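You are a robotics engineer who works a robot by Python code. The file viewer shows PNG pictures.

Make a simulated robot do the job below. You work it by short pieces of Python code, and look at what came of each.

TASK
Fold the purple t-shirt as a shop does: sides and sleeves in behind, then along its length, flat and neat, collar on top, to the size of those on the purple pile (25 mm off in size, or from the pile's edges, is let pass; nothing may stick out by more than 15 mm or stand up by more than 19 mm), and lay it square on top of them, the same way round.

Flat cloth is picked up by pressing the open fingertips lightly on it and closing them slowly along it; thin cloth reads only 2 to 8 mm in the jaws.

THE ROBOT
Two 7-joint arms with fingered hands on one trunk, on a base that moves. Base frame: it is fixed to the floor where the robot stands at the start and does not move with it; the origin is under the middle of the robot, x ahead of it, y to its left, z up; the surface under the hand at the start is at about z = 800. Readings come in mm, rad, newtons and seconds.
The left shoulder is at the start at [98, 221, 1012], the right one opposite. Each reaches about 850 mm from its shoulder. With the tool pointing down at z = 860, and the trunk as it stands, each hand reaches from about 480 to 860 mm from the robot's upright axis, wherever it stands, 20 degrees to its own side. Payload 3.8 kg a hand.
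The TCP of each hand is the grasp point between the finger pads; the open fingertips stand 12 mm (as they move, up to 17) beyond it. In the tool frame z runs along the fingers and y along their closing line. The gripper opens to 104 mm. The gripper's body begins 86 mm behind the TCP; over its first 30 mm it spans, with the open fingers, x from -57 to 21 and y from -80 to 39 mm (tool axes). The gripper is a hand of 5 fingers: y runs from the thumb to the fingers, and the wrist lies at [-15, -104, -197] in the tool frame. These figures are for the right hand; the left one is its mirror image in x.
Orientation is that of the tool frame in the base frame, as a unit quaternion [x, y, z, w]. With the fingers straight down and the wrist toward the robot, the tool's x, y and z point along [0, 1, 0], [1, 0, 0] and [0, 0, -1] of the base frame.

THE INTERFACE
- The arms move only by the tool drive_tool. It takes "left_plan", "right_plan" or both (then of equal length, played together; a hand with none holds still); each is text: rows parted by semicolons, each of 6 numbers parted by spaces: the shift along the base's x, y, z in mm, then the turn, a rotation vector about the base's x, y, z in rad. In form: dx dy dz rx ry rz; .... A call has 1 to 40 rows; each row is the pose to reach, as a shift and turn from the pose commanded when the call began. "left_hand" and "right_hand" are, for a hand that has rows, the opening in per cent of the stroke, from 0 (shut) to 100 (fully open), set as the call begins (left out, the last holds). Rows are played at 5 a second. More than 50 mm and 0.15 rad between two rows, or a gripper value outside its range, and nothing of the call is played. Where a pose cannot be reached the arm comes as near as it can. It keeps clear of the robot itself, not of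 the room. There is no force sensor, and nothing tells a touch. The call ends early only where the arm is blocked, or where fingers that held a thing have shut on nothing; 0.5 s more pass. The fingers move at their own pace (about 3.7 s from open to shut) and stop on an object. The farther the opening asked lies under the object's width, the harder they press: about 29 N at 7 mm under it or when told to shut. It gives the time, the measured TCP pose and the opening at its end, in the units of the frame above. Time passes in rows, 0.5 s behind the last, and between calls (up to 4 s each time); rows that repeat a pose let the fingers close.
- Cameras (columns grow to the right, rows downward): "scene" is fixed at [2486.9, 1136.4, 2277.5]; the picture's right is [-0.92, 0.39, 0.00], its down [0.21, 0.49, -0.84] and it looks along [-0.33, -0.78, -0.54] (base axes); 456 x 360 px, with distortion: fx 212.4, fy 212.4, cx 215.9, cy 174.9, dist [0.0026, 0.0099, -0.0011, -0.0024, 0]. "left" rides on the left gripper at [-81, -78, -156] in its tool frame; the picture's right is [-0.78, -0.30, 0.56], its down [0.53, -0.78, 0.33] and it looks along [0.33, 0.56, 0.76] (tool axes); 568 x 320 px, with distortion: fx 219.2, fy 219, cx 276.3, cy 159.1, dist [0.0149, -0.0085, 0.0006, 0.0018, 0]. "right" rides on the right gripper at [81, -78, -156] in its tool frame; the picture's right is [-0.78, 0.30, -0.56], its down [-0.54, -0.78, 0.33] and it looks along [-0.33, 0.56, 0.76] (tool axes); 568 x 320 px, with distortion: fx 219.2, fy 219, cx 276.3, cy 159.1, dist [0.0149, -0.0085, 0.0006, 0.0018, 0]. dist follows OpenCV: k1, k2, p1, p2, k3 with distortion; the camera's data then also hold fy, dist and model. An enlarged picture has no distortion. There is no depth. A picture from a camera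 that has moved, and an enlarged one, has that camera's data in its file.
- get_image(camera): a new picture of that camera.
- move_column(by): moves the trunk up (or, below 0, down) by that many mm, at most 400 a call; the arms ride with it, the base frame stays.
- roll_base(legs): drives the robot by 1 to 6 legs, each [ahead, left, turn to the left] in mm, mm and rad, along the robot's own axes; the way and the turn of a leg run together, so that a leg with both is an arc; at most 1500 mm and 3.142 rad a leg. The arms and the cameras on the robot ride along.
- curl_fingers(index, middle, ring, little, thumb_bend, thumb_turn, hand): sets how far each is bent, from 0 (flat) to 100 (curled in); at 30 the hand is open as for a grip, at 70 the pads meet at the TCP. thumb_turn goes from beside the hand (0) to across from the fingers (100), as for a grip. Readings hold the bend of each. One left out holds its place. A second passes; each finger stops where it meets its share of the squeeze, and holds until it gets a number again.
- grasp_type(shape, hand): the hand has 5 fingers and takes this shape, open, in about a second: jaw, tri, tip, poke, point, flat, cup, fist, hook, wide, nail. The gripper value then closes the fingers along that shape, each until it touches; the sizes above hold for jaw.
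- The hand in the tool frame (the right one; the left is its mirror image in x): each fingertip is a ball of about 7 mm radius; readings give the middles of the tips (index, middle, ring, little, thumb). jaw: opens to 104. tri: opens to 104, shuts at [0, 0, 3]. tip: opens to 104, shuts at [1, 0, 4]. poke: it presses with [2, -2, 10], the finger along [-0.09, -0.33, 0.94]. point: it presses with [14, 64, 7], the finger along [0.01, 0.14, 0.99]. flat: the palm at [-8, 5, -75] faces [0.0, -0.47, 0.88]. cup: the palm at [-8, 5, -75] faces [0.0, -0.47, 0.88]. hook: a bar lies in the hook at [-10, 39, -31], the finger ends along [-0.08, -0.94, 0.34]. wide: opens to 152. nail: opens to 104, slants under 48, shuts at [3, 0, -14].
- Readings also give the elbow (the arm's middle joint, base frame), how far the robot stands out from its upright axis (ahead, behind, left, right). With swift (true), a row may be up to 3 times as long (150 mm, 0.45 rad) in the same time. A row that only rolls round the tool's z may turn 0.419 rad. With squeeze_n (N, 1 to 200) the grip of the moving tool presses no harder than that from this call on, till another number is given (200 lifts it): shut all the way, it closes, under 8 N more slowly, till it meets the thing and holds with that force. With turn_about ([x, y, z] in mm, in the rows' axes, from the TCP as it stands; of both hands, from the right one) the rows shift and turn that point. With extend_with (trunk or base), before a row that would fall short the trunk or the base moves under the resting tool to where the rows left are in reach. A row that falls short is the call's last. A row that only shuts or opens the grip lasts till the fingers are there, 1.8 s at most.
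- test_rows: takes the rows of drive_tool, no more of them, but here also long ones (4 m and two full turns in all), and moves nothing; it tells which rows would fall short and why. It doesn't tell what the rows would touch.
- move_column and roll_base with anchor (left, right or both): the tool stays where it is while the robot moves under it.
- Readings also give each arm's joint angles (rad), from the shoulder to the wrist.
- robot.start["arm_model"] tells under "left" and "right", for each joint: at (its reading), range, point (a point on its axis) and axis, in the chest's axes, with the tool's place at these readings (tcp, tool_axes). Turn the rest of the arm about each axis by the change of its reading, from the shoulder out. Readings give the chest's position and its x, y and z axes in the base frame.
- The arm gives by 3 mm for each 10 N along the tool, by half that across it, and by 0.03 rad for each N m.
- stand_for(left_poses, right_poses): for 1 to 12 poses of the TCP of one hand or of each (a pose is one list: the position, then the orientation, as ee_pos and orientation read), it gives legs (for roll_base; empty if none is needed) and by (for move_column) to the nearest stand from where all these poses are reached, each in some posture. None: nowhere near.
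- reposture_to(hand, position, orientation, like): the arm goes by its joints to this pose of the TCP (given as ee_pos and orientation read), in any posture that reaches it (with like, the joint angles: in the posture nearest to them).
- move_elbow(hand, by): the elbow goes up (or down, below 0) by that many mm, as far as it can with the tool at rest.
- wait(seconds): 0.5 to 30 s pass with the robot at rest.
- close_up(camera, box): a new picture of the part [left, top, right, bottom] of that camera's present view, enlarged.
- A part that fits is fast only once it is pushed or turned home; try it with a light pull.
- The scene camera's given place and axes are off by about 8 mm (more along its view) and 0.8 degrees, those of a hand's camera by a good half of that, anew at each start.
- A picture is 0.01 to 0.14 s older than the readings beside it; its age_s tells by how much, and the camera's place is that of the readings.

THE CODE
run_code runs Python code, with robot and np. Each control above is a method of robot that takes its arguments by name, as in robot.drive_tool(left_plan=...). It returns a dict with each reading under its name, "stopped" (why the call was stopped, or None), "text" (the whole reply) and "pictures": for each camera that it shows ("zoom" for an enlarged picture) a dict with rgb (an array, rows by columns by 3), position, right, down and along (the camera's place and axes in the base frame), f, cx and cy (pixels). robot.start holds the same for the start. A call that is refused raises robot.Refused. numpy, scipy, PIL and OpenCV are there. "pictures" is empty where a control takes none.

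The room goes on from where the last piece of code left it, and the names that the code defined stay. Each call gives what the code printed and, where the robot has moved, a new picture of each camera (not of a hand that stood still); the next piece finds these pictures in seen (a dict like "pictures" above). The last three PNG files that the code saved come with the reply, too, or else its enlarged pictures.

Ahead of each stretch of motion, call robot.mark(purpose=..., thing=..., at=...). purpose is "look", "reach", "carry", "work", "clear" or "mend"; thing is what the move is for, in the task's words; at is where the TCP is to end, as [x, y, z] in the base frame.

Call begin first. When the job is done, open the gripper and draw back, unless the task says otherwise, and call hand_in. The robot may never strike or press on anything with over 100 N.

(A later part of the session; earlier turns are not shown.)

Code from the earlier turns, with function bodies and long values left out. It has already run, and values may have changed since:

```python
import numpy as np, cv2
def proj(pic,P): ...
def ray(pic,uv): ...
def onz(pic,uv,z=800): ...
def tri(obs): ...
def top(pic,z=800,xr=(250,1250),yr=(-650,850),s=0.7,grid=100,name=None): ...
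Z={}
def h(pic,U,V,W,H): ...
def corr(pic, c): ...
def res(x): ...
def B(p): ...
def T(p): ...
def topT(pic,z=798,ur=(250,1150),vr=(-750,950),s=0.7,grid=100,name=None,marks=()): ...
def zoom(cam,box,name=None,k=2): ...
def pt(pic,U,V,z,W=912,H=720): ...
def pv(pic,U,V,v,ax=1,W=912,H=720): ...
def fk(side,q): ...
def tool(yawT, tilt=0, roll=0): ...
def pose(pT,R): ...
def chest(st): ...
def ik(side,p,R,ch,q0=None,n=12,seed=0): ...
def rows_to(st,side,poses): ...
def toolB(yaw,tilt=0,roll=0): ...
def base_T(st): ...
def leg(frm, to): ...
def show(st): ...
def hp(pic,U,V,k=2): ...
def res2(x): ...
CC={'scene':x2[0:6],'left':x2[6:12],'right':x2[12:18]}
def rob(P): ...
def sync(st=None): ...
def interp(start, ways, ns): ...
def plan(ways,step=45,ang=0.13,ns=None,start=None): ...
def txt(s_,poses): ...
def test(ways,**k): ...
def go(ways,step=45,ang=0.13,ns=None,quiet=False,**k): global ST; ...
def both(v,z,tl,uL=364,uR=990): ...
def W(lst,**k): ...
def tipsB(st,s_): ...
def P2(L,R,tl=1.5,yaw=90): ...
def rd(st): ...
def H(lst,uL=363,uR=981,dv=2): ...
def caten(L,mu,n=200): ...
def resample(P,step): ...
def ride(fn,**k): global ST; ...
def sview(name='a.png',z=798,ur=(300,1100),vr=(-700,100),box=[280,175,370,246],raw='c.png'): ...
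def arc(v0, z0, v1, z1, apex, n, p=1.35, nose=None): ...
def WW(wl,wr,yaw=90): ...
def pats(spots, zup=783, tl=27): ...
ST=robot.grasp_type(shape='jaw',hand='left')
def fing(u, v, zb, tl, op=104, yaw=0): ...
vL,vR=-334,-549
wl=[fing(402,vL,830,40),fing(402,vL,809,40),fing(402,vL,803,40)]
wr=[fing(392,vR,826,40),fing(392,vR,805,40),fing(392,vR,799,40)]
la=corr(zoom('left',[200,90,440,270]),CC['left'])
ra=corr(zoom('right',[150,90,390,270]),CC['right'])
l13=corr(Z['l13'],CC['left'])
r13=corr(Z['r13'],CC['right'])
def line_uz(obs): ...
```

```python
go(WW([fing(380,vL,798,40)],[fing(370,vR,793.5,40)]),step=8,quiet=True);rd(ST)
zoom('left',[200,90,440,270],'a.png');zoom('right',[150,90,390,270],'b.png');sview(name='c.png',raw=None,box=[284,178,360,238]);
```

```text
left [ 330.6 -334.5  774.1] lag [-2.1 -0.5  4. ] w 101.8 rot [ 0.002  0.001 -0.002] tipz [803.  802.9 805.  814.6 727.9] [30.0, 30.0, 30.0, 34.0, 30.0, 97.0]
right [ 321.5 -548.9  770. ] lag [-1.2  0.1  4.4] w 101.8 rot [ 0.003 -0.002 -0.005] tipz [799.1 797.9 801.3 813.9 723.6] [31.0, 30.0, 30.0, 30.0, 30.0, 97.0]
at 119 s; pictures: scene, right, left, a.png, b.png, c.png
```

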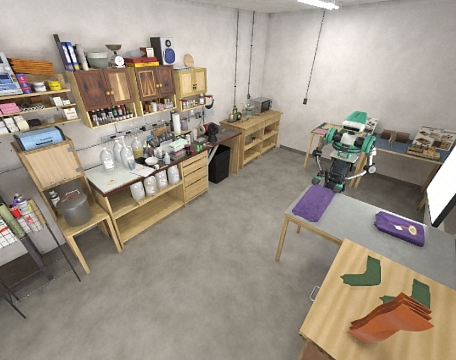

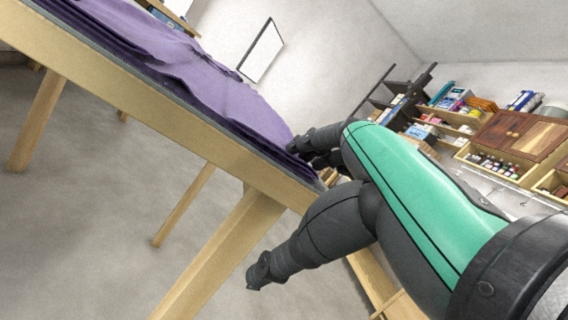

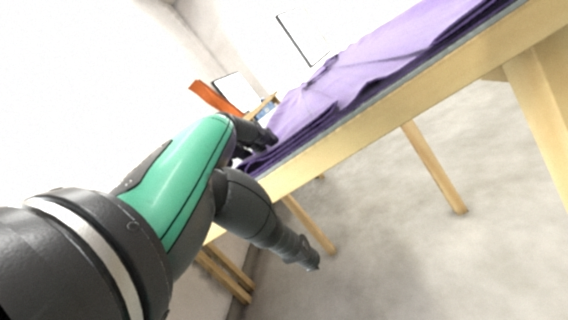

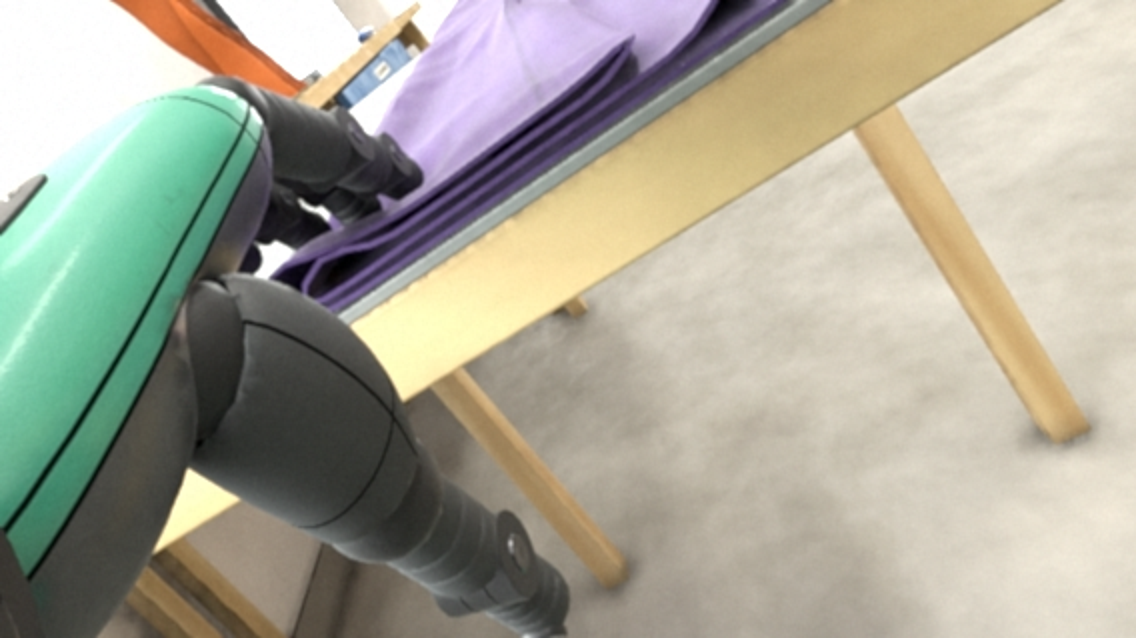

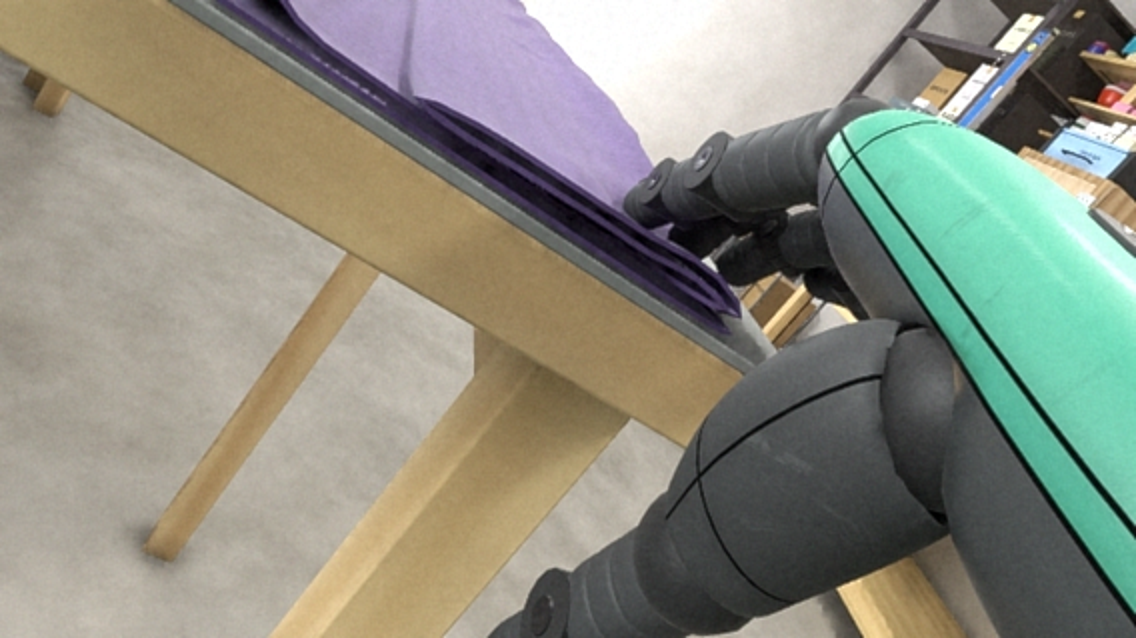

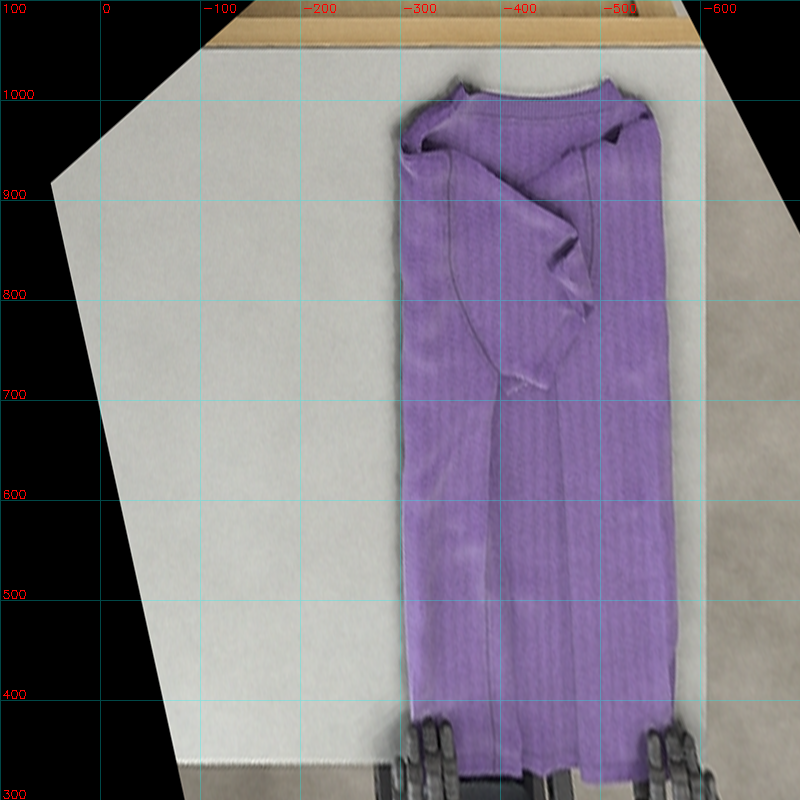

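```python
go(WW([fing(346,vL,798,40)],[fing(336,vR,793.5,40)]),step=9,quiet=True)
robot.mark(purpose='reach',thing='purple t-shirt',at=list(map(float,B([328,vL,805]))))
go(WW([fing(346,vL,814,42),(328,vL,805,55,0)],[fing(336,vR,810,42),(318.5,vR,800,55,0)]),step=[10,14],quiet=True,left_hand=45,right_hand=45);rd(ST)
zoom('left',[200,90,440,270],'a.png');zoom('right',[150,90,390,270],'b.png');
```

```text
left [ 325.2 -334.3  807.6] lag [-2.8 -0.3  2.6] w 56.8 rot [0.003 0.004 0.002] tipz [836.5 822.4 826.8 836.6 773.4] [39.0, 52.0, 51.0, 50.0, 51.0, 100.0]
right [ 316.1 -548.8  802.5] lag [-2.4  0.2  2.5] w 55.1 rot [0.003 0.    0.001] tipz [828.9 817.8 820.9 829.3 768.9] [42.0, 52.0, 52.0, 52.0, 51.0, 100.0]
at 122 s; pictures: scene, right, left, a.png, b.png
```

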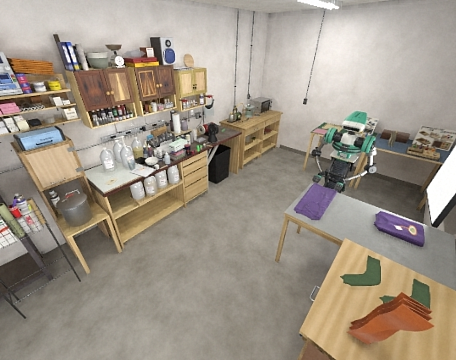

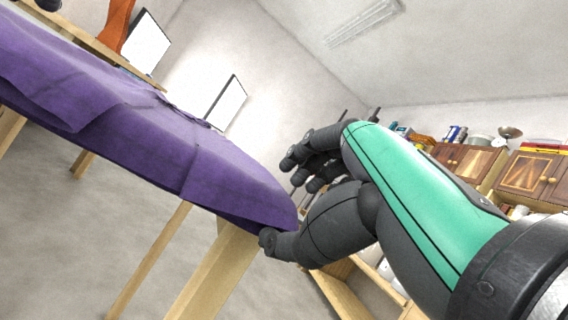

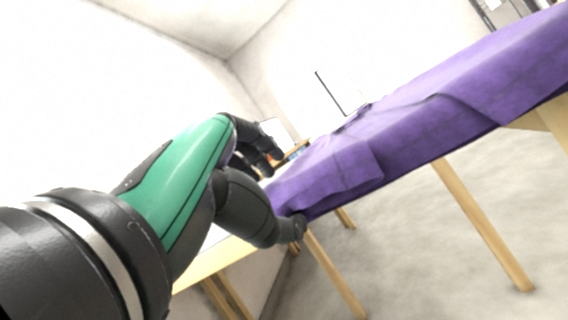

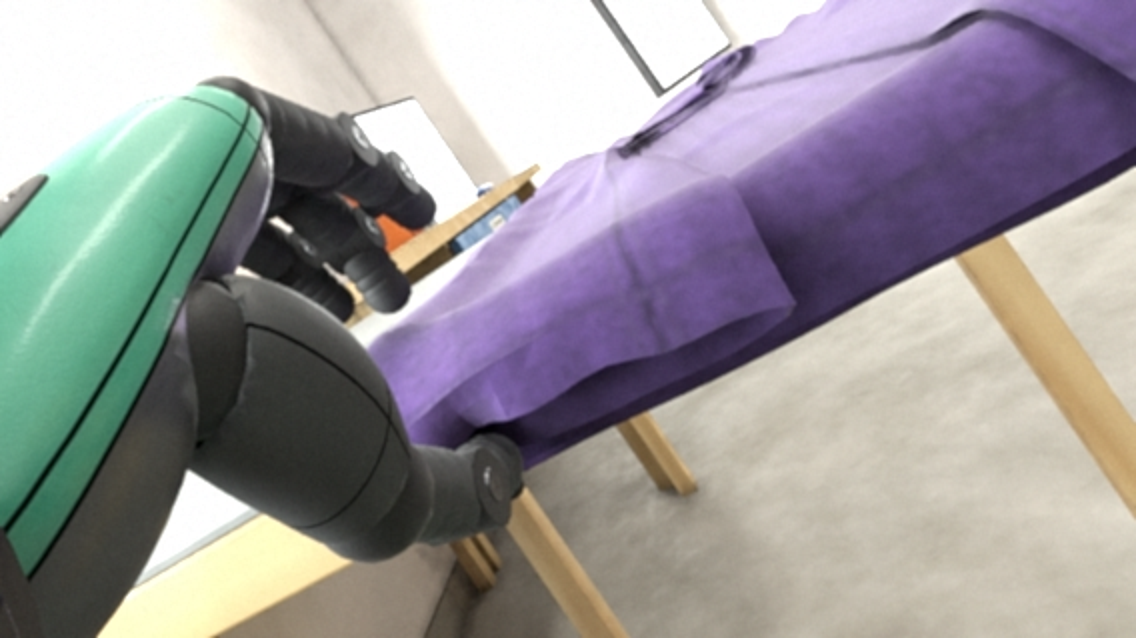

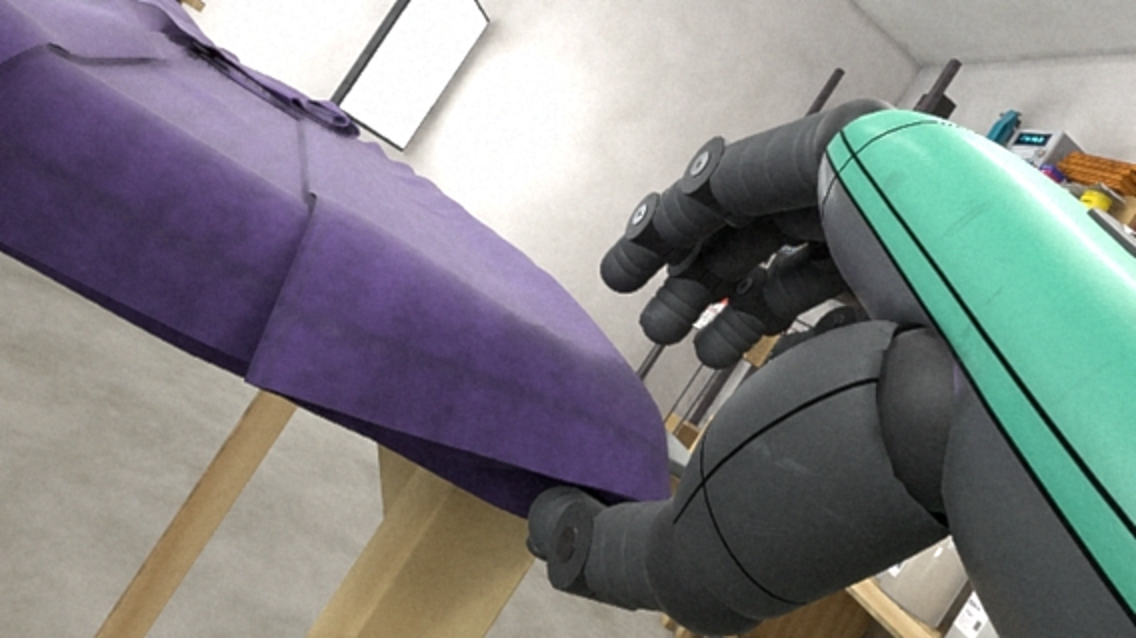

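```python
S14=seen
Z['l14']=zoom('left',[270,60,568,260],'a.png');Z['r14']=zoom('right',[0,80,320,270],'b.png');
Z['s14']=sview(name='c.png',raw=None,box=[284,178,360,238])
print(T(tipsB(ST,'left')).round(1),T(tipsB(ST,'right')).round(1));print(T(S14['left']['position']),T(S14['right']['position']))
```

```text
[[ 355.6 -339.9  843.5]
 [ 345.6 -323.   829.4]
 [ 343.8 -306.5  833.8]
 [ 335.8 -291.2  843.6]
 [ 310.1 -334.4  780.4]] [[ 344.1 -543.   835.9]
 [ 337.1 -559.9  824.8]
 [ 334.2 -575.7  827.9]
 [ 325.5 -591.7  836.3]
 [ 301.3 -548.5  775.9]]
[ 153.1557 -416.8948  833.5   ] [ 146.0372 -468.9568  828.7   ]
at 123 s; pictures: a.png, b.png, c.png
```

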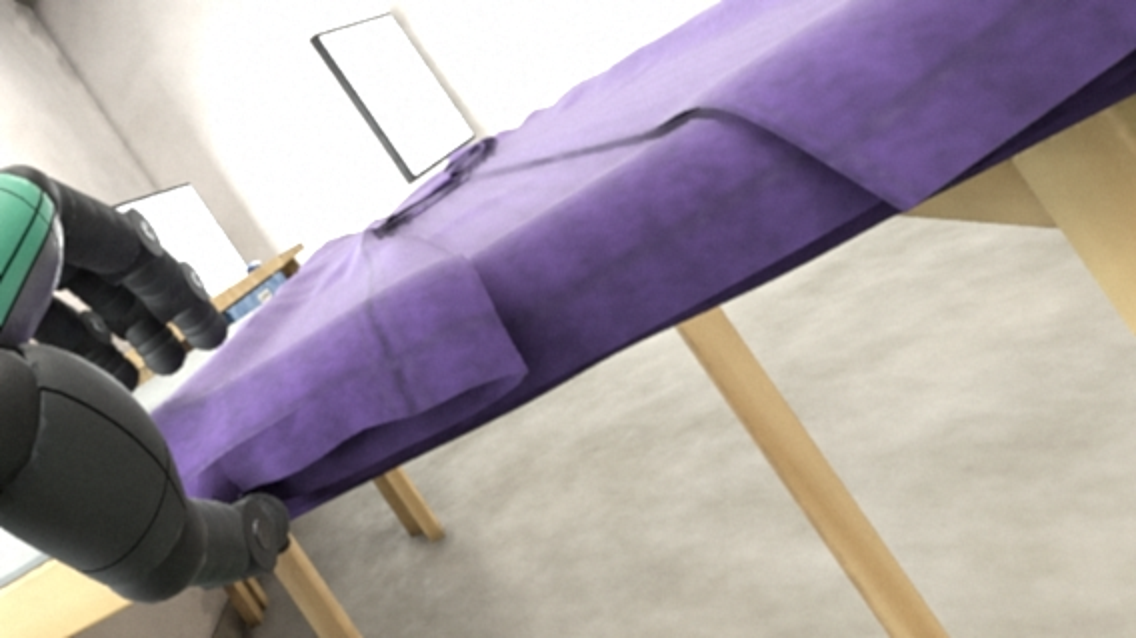

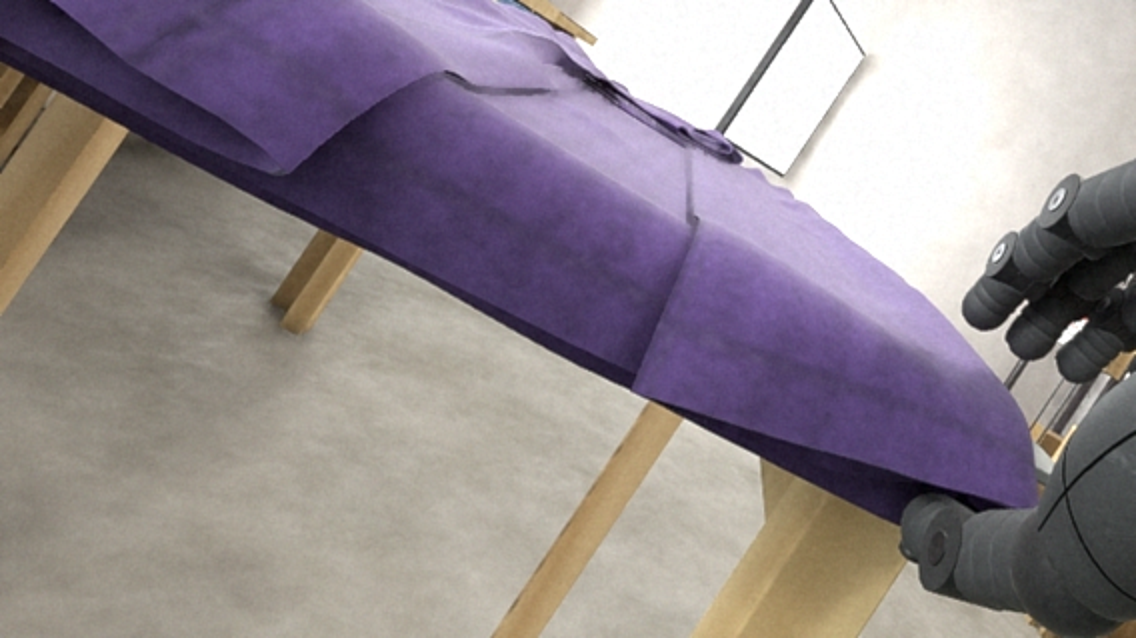

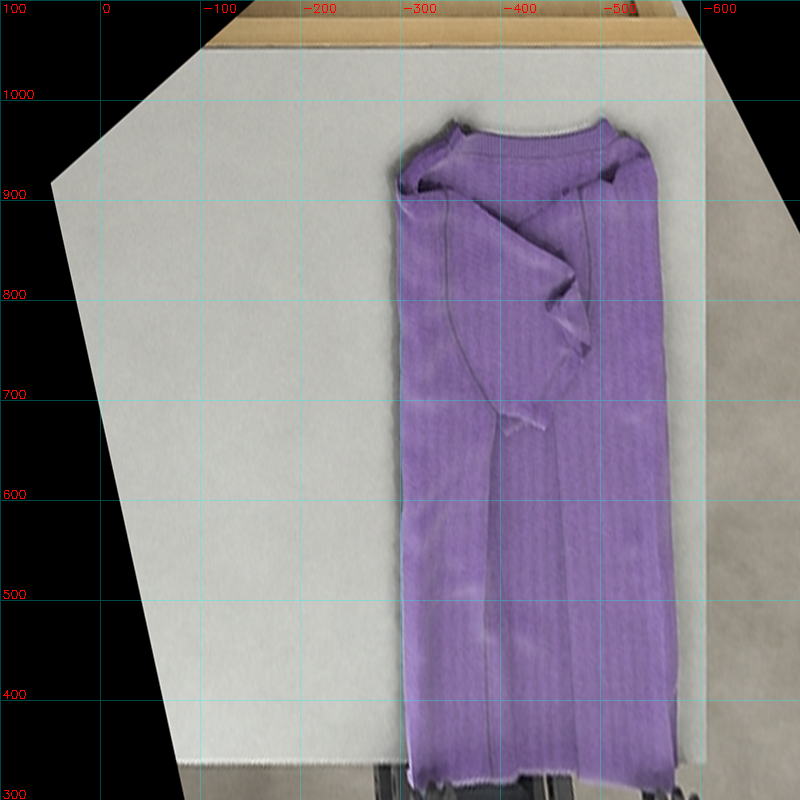

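```python
l14=corr(Z['l14'],CC['left']);r14=corr(Z['r14'],CC['right'])
for off in ([8.6,-8,5],[8.6,-5,5],[8.6,-2,5]):
  rr=dict(r14);rr['position']=r14['position']+B(off)
  for nm,o in dict(f2=[(l14,hp(0,527,371)),(rr,hp(0,284,173))],f1=[(l14,hp(0,903,211)),(rr,hp(0,632,387))],f1top=[(l14,hp(0,695,110)),(rr,hp(0,697,217))]).items():
    P,e=tri(o);print(off,nm,T(P).round(1),np.round(e,1))
for u in (315,322,330): print(u,pv(l14,290,519,u,0,1136,638),pv(l14,680,327,u,0,1136,638),pv(r14,898,522,u-8.6,0,1136,638))
```

```text
[8.6, -8, 5] f2 [ 316.6 -411.7  781.5] [2.1 2.1]
[8.6, -8, 5] f1 [ 307.5 -480.7  778.6] [1. 1.]
[8.6, -8, 5] f1top [ 338.8 -473.   810. ] [1.4 1.4]
[8.6, -5, 5] f2 [ 308.5 -411.7  784. ] [2. 2.]
[8.6, -5, 5] f1 [ 299.1 -477.2  781.6] [0.9 0.9]
[8.6, -5, 5] f1top [ 328.9 -469.9  811.2] [1.4 1.4]
[8.6, -2, 5] f2 [ 300.4 -411.8  786.6] [1.9 1.9]
[8.6, -2, 5] f1 [ 290.8 -473.7  784.5] [0.9 0.9]
[8.6, -2, 5] f1top [ 319.  -466.9  812.5] [1.4 1.4]
315 [ 315. -343.  779.] [ 315. -442.  777.] [ 306. -540.  771.]
322 [ 322. -340.  777.] [ 322. -443.  775.] [ 313. -544.  768.]
330 [ 330. -337.  774.] [ 330. -444.  772.] [ 321. -548.  765.]
at 123 s; pictures: none, as the robot has not moved
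```

```python
def thumb(u,v,z,op,tl=55,lag=(-2.6,2.5),yaw=0):
    y=-(op/2+7.3) if op>8 else -12.0; t=np.radians(tl)
    f=y*np.cos(t)+3*np.sin(t); up=y*np.sin(t)-3*np.cos(t)
    return (u-f-lag[0],v,z-up-lag[1],tl,yaw)
dR=(-8.6,-5)
def TT(lst,**k): return WW([thumb(u,vL,z,op,**k) for u,z,op in lst],[thumb(u+dR[0],vR,z+dR[1],op,**k) for u,z,op in lst])
robot.mark(purpose='mend',thing='purple t-shirt',at=list(map(float,B([330,vL,805]))))
w=TT([(302,768,68),(302,760,68),(304,754,68),(315,751,68),(326,753,68),(327.5,764,68),(327.5,776,68),(327,785,68)])
test(w)
go(w,ns=[1]*8,quiet=True,left_hand=65,right_hand=65);rd(ST)
print(T(tipsB(ST,'left')).round(1),T(tipsB(ST,'right')).round(1))
zoom('left',[200,90,440,270],'a.png');zoom('right',[150,90,390,270],'b.png');
```

```text
every row is in reach
left [ 346.7 -334.8  819.4] lag [-4.1 -0.8  1.3] w 68.6 rot [0.004 0.01  0.003] tipz [843.5 843.  845.7 853.3 774.4] [44.0, 44.0, 44.0, 45.0, 44.0, 99.0]
right [ 340.5 -549.4  815.5] lag [-1.7 -0.4  2.4] w 66.5 rot [ 0.003  0.001 -0.   ] tipz [839.5 840.3 842.  850.3 773. ] [44.0, 44.0, 44.0, 44.0, 45.0, 99.0]
[[ 373.7 -340.5  850.5]
 [ 373.6 -323.3  850. ]
 [ 370.  -306.5  852.7]
 [ 360.4 -292.3  860.3]
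 [ 322.1 -335.1  781.4]] [[ 367.  -543.3  846.5]
 [ 367.4 -560.   847.3]
 [ 364.8 -575.2  849. ]
 [ 354.5 -591.3  857.3]
 [ 320.  -549.4  780. ]]
at 125 s; pictures: scene, right, left, a.png, b.png
```

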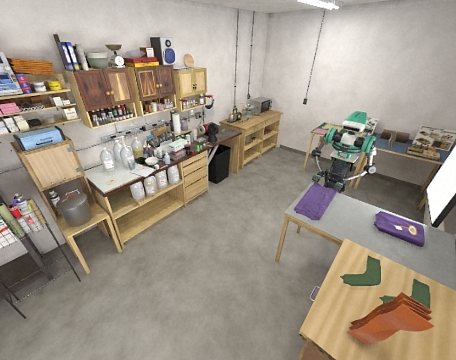

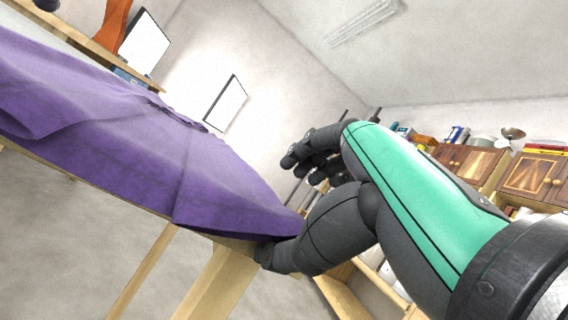

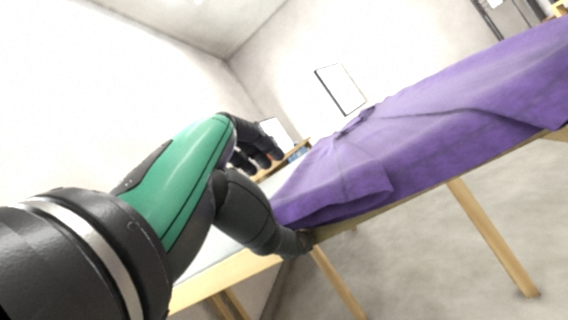

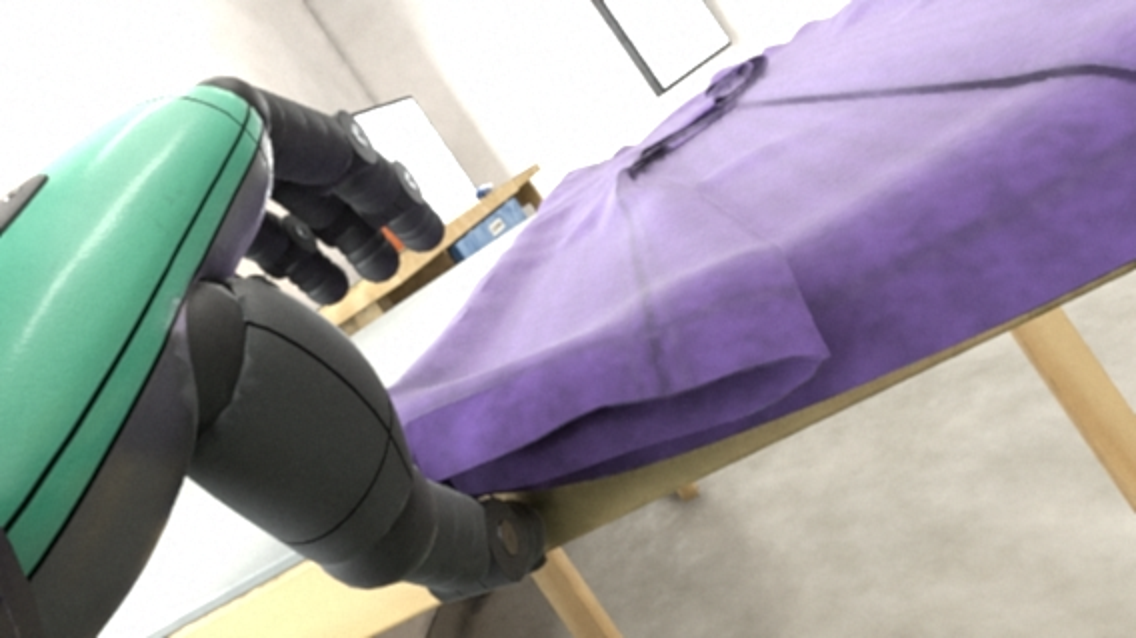

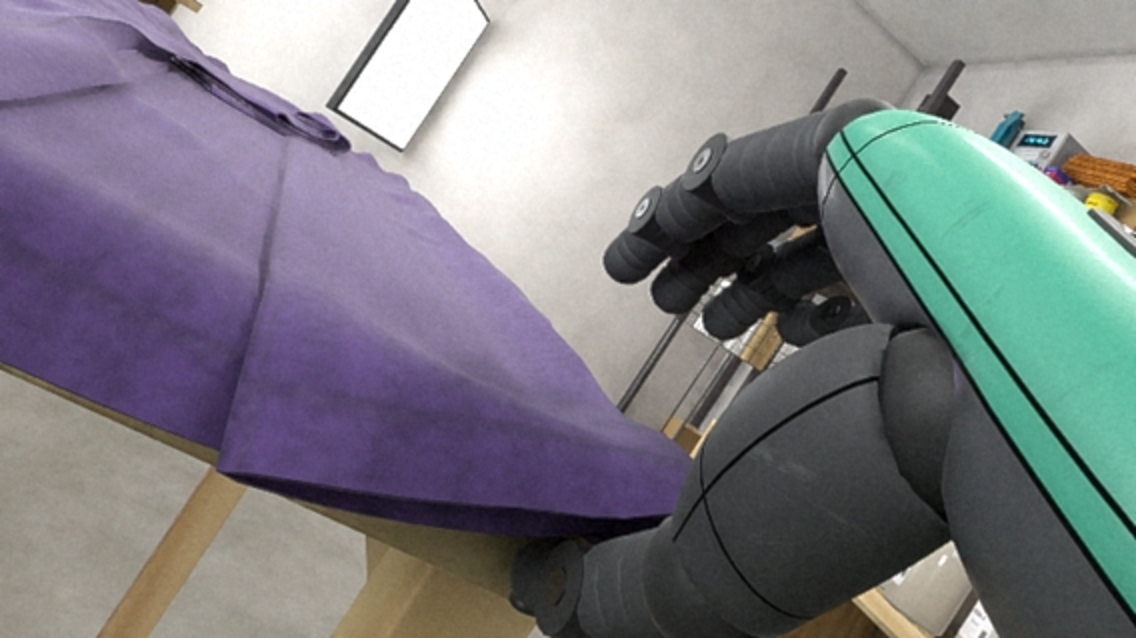

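```python
robot.mark(purpose='work',thing='purple t-shirt',at=list(map(float,B([329,vL,805]))))
ops=np.r_[np.linspace(63,9.4,11),9.4,9.4,9.4];zs_=np.r_[np.linspace(786,796,11),796,796,796]
wl=[thumb(323,vL,z,op) for z,op in zip(zs_,ops)];wr=[thumb(316.5,vR,z-5,op) for z,op in zip(zs_,ops)]
go(WW(wl,wr),ns=[1]*len(wl),quiet=True,left_hand=0,right_hand=0);rd(ST)
print(T(tipsB(ST,'left')).round(1),T(tipsB(ST,'right')).round(1),ST['left_fingertips'],ST['right_fingertips'])
zoom('left',[200,90,440,270],'a.png');zoom('right',[150,90,390,270],'b.png');
```

```text
left [ 327.6 -334.7  812.2] lag [-2.4 -0.7  7.1] w 3.0 rot [ 0.003 -0.006  0.003] tipz [801.9 803.2 804.2 844.9 789.7] [71.0, 72.0, 72.0, 46.0, 58.0, 100.0]
right [ 322.  -548.9  806.1] lag [-1.5  0.1  6. ] w 0.0 rot [ 0.004 -0.009 -0.   ] tipz [798.7 799.8 798.4 840.1 789.6] [68.0, 70.0, 72.0, 45.0, 69.0, 100.0]
[[ 328.9 -340.9  808.9]
 [ 329.6 -324.8  810.2]
 [ 328.1 -307.6  811.2]
 [ 341.2 -291.7  851.9]
 [ 318.2 -334.9  796.7]] [[ 328.8 -541.4  805.7]
 [ 328.7 -562.2  806.8]
 [ 322.6 -576.5  805.4]
 [ 336.2 -592.2  847.1]
 [ 318.7 -549.1  796.6]] [[-6.3, -2.0, 2.9], [9.8, -0.5, 2.8], [27.1, -0.6, 1.1], [43.0, 40.3, -11.2], [-0.3, -18.1, 1.1]] [[7.5, 3.5, 5.8], [-13.3, 4.4, 5.0], [-27.6, -0.1, 0.8], [-43.1, 42.0, -11.6], [-0.3, -9.7, 2.6]]
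at 129 s; pictures: scene, right, left, a.png, b.png
```

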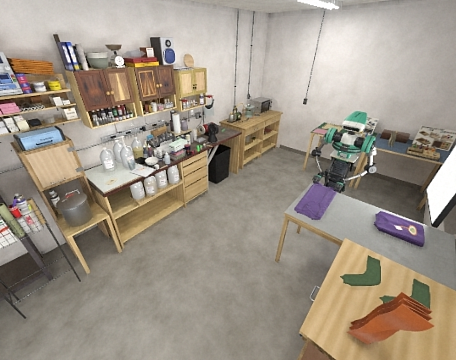

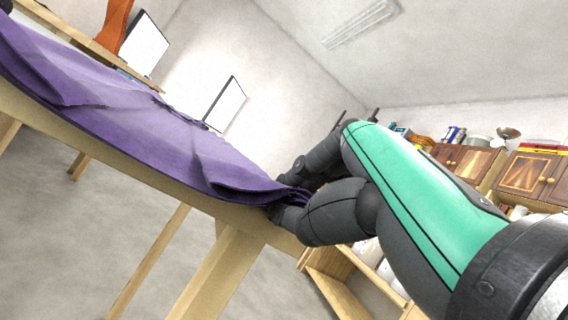

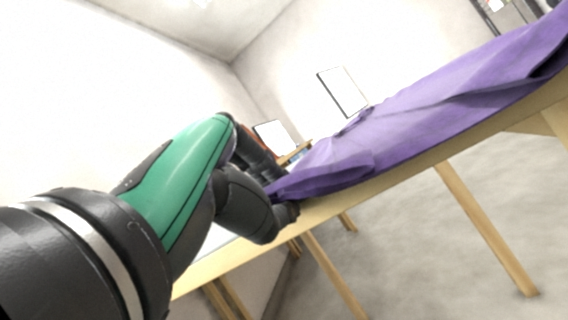

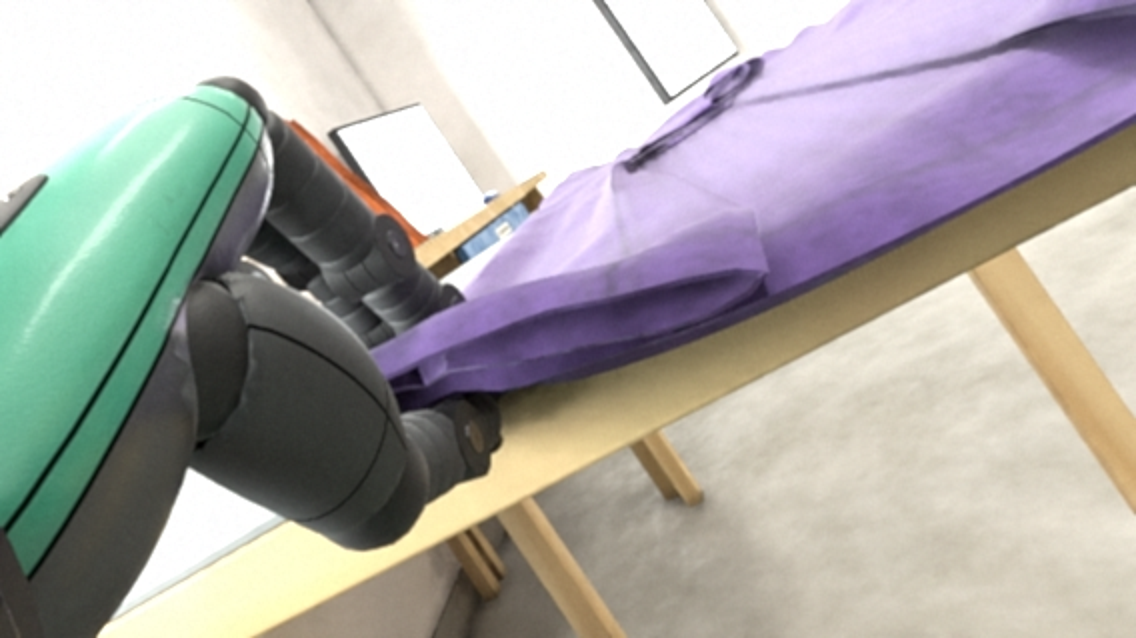

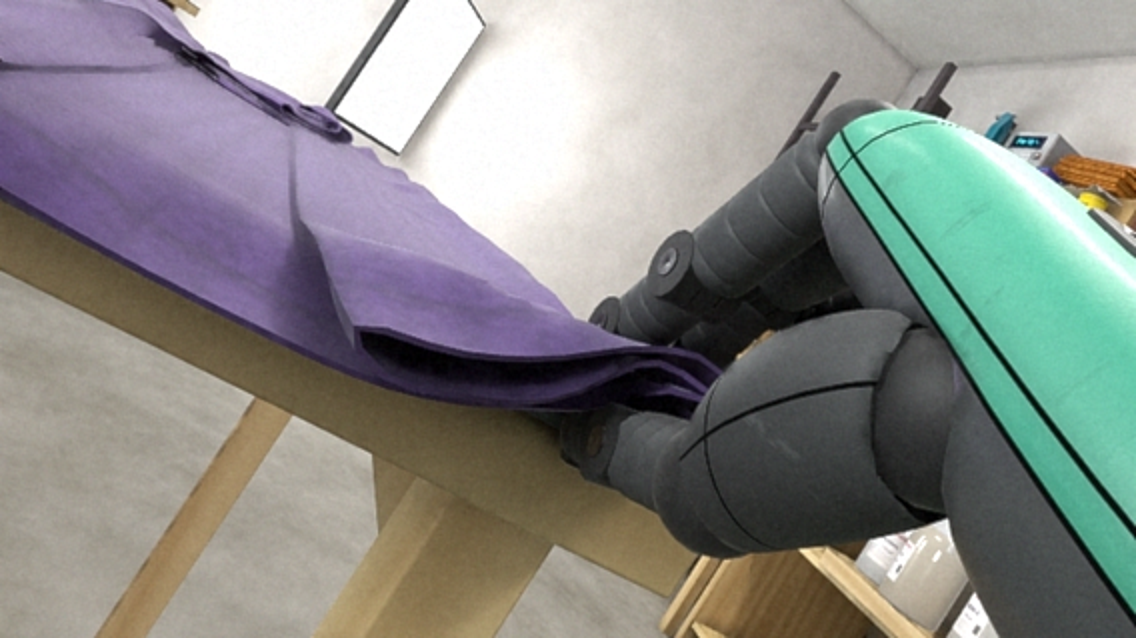

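```python
def HH(lst,dv=0,sp=0): return WW([(u+3,vL+dv+sp,z+2,tl,0) for u,z,tl in lst],[(u-4,vR+dv-sp,z-3,tl,0) for u,z,tl in lst])
robot.mark(purpose='work',thing='purple t-shirt',at=list(map(float,B([295,vL,1160]))))
w=HH([(322,822,53),(312,860,45),(300,950,32),(294,1070,18),(292,1160,10)])
test(w)
go(w,step=[10,20,28,28,25],quiet=True);rd(ST)
print(ST['left_fingertips'],ST['right_fingertips'])
Z['s15']=sview(box=[284,160,374,238]);
```

```text
every row is in reach
left [ 291.8 -334.5 1163.7] lag [-3.2 -0.5  1.7] w 1.0 rot [ 0.009  0.006 -0.004] tipz [1153.3 1153.8 1155.7 1175.6 1153.5] [71.0, 72.0, 72.0, 45.0, 58.0, 100.0]
right [ 285.6 -549.1 1159.7] lag [-2.4 -0.1  2.7] w 0.0 rot [-0.002 -0.    -0.005] tipz [1148.7 1148.4 1152.8 1171.  1148.5] [68.0, 70.0, 72.0, 46.0, 70.0, 100.0]
[[-6.0, -1.3, 3.2], [10.6, -2.2, 2.7], [27.1, -0.6, 1.1], [42.8, 40.9, -11.8], [-1.6, -16.8, 0.4]] [[7.0, 4.4, 4.8], [-12.7, 3.4, 5.0], [-26.6, 0.4, 0.0], [-43.1, 40.3, -11.4], [-1.1, -9.0, 2.7]]
at 133 s; pictures: scene, right, left, c.png, a.png
```

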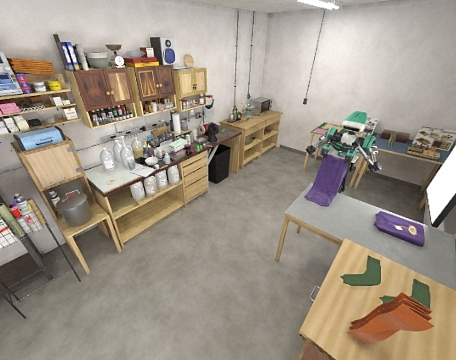

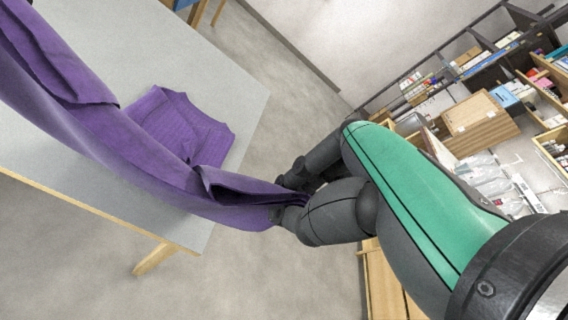

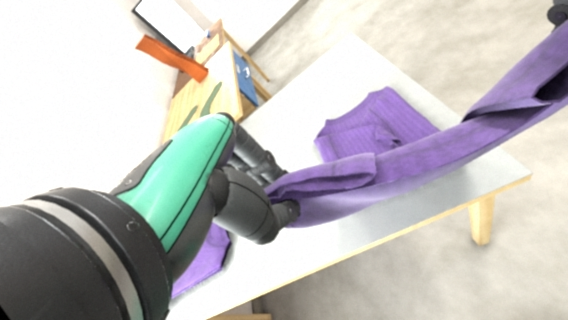

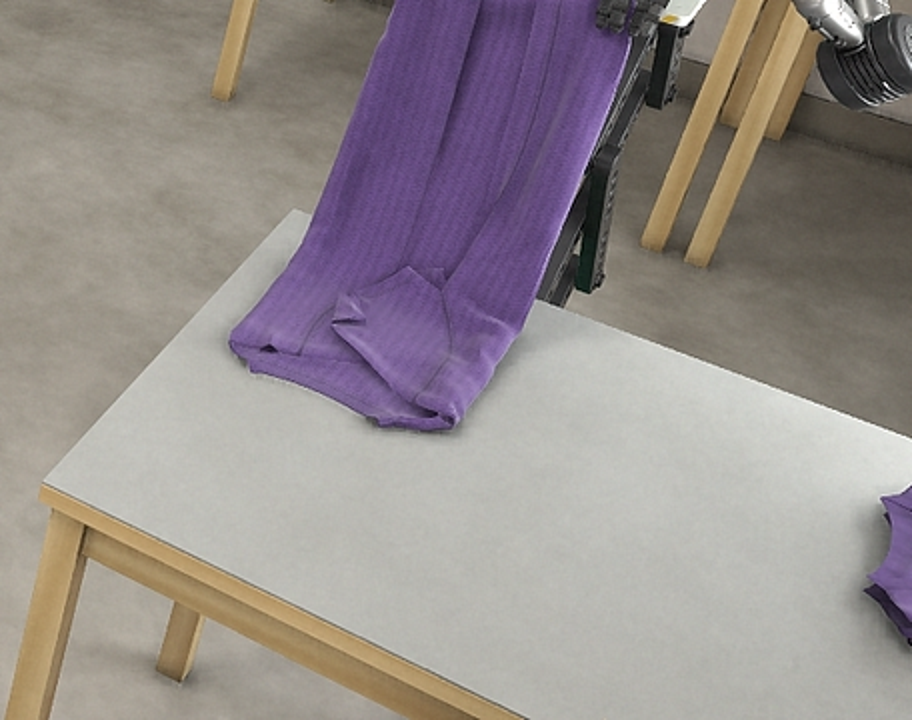

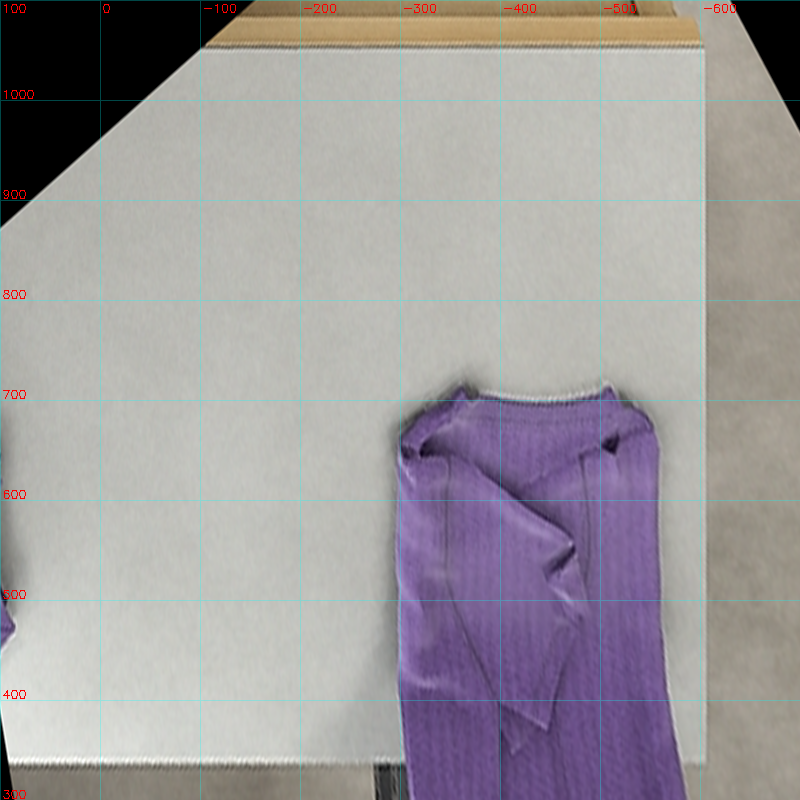

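```python
w=HH([(268,1182,8)],dv=12)
go(w,step=12,quiet=True);rd(ST)
Z['s15']=sview(box=[284,160,374,238]);
```

```text
left [ 268.3 -321.9 1185.9] lag [-2.7  0.1  1.9] w 1.0 rot [ 0.004  0.009 -0.004] tipz [1175.5 1176.  1177.8 1196.1 1176.3] [71.0, 72.0, 72.0, 45.0, 58.0, 100.0]
right [ 262.5 -536.6 1180.8] lag [-1.5  0.4  1.8] w 0.0 rot [-0.002 -0.    -0.007] tipz [1169.6 1169.4 1173.9 1190.8 1169.9] [68.0, 70.0, 72.0, 46.0, 70.0, 100.0]
at 135 s; pictures: scene, right, left, c.png, a.png
```

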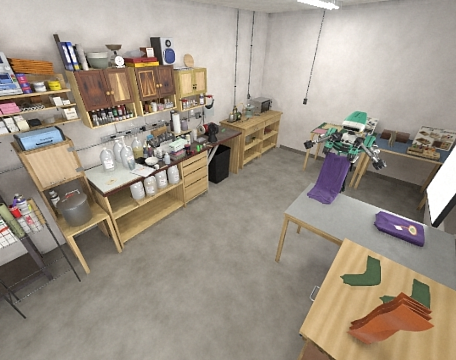

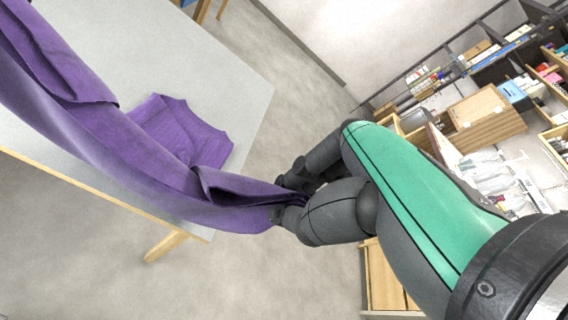

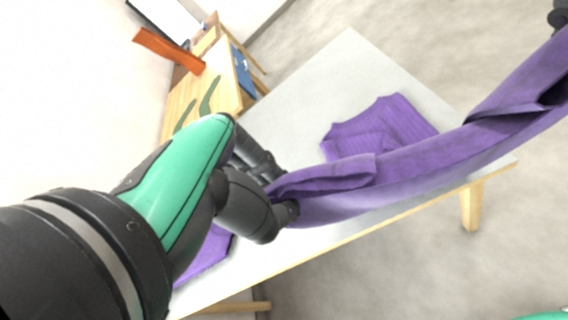

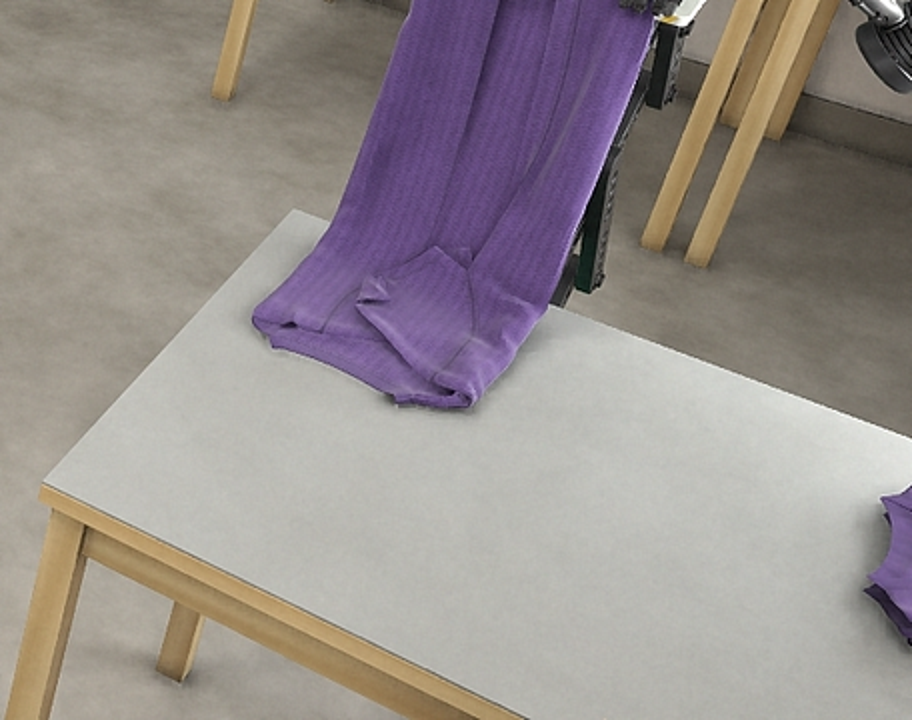

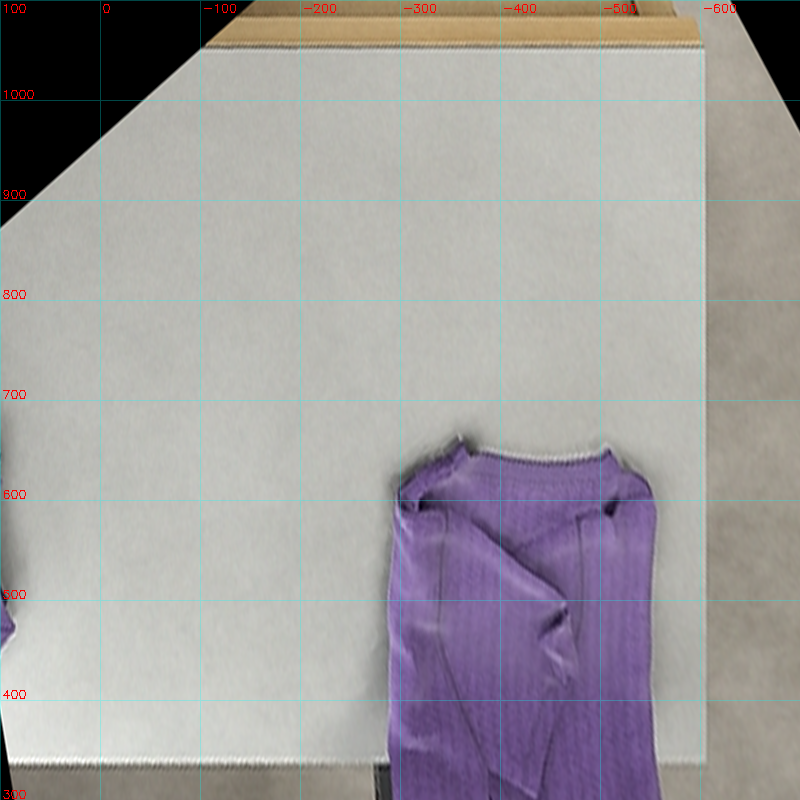

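```python
robot.mark(purpose='work',thing='purple t-shirt',at=list(map(float,B([586,vL+19,837]))))
w=HH([(280,1128,6),(300,1096,2),(350,1053,-5),(400,1003,-12),(450,951,-18)],dv=18)
test(w)
go(w,step=25,quiet=True);rd(ST)
Z['s16']=sview(box=[284,160,374,238]);
```

```text
every row is in reach
left [ 450.3 -316.1  955.1] lag [-2.7 -0.1  2.1] w 1.0 rot [ 0.003  0.008 -0.002] tipz [946.3 946.3 947.3 946.5 953. ] [71.0, 72.0, 72.0, 45.0, 58.0, 100.0]
right [ 444.2 -531.4  950.5] lag [-1.8 -0.4  2.5] w 0.0 rot [-0.001  0.006 -0.005] tipz [937.6 937.2 943.4 941.7 943.8] [68.0, 70.0, 72.0, 46.0, 70.0, 100.0]
at 138 s; pictures: scene, right, left, c.png, a.png
```

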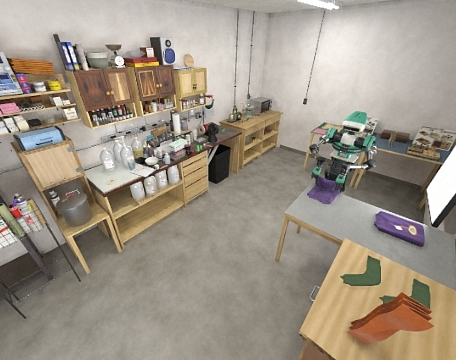

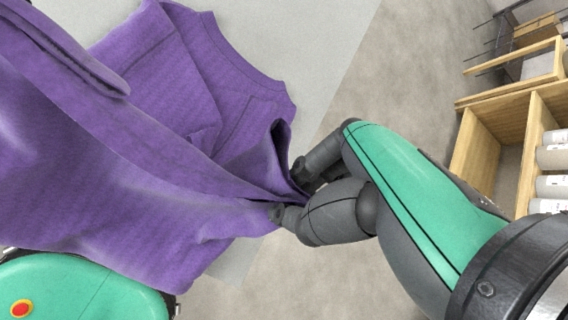

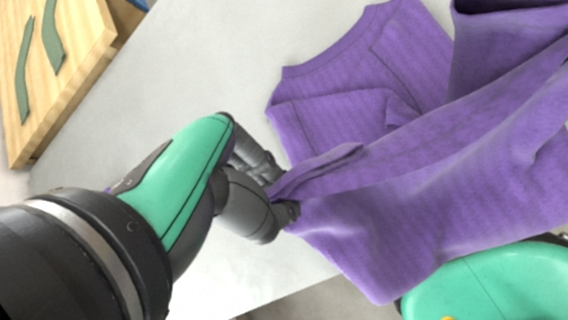

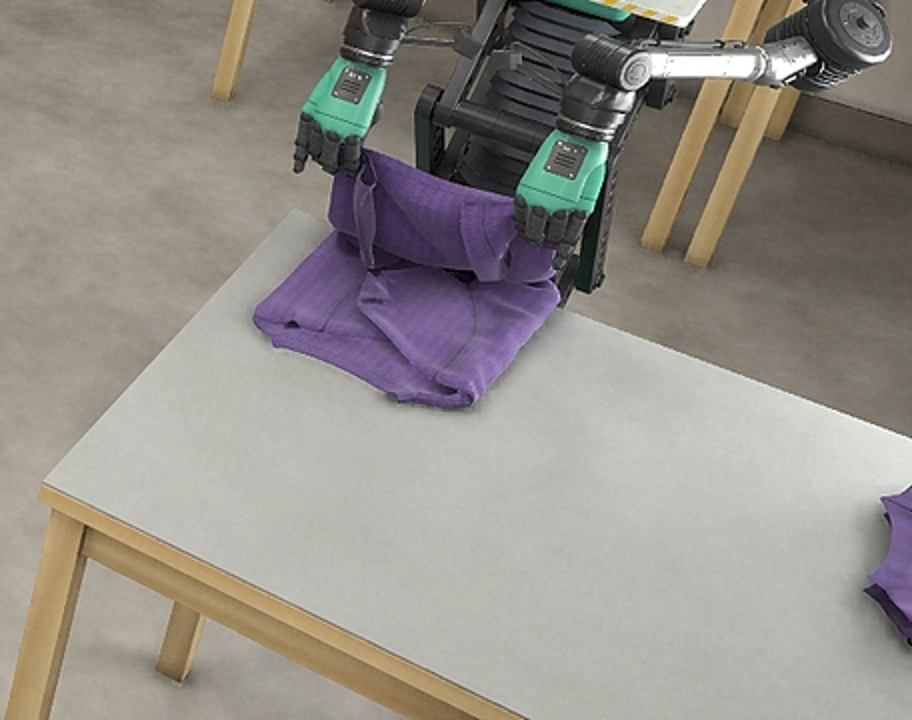

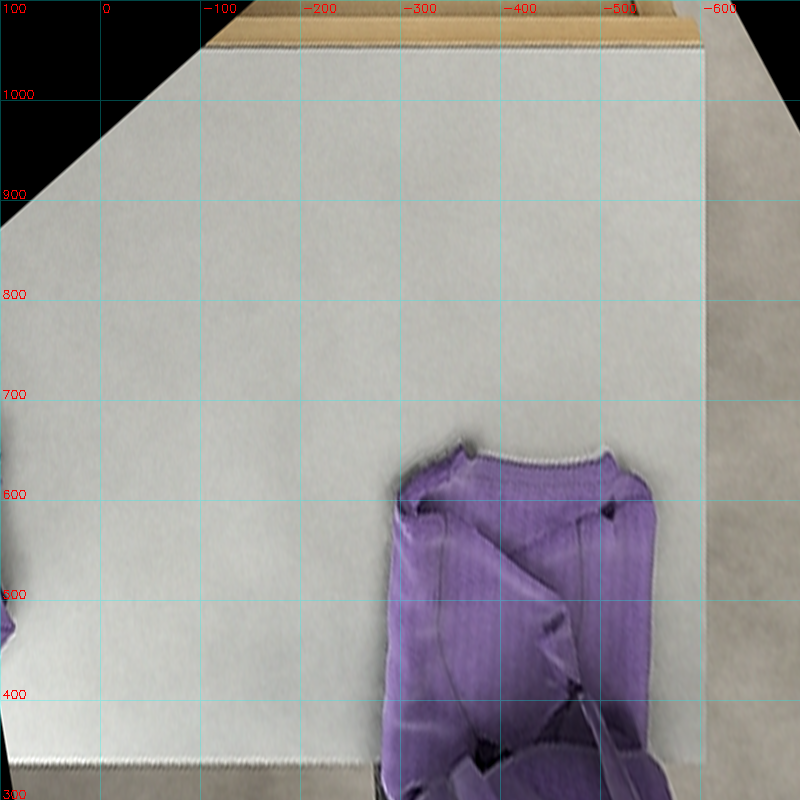

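```python
Z['s16b']=zoom('scene',[304,165,348,200],'a.png');Z['l16']=zoom('left',[340,0,568,170],'b.png');Z['r16']=zoom('right',[100,60,340,260],'c.png')
```

```text
at 139 s; pictures: a.png, b.png, c.png
```

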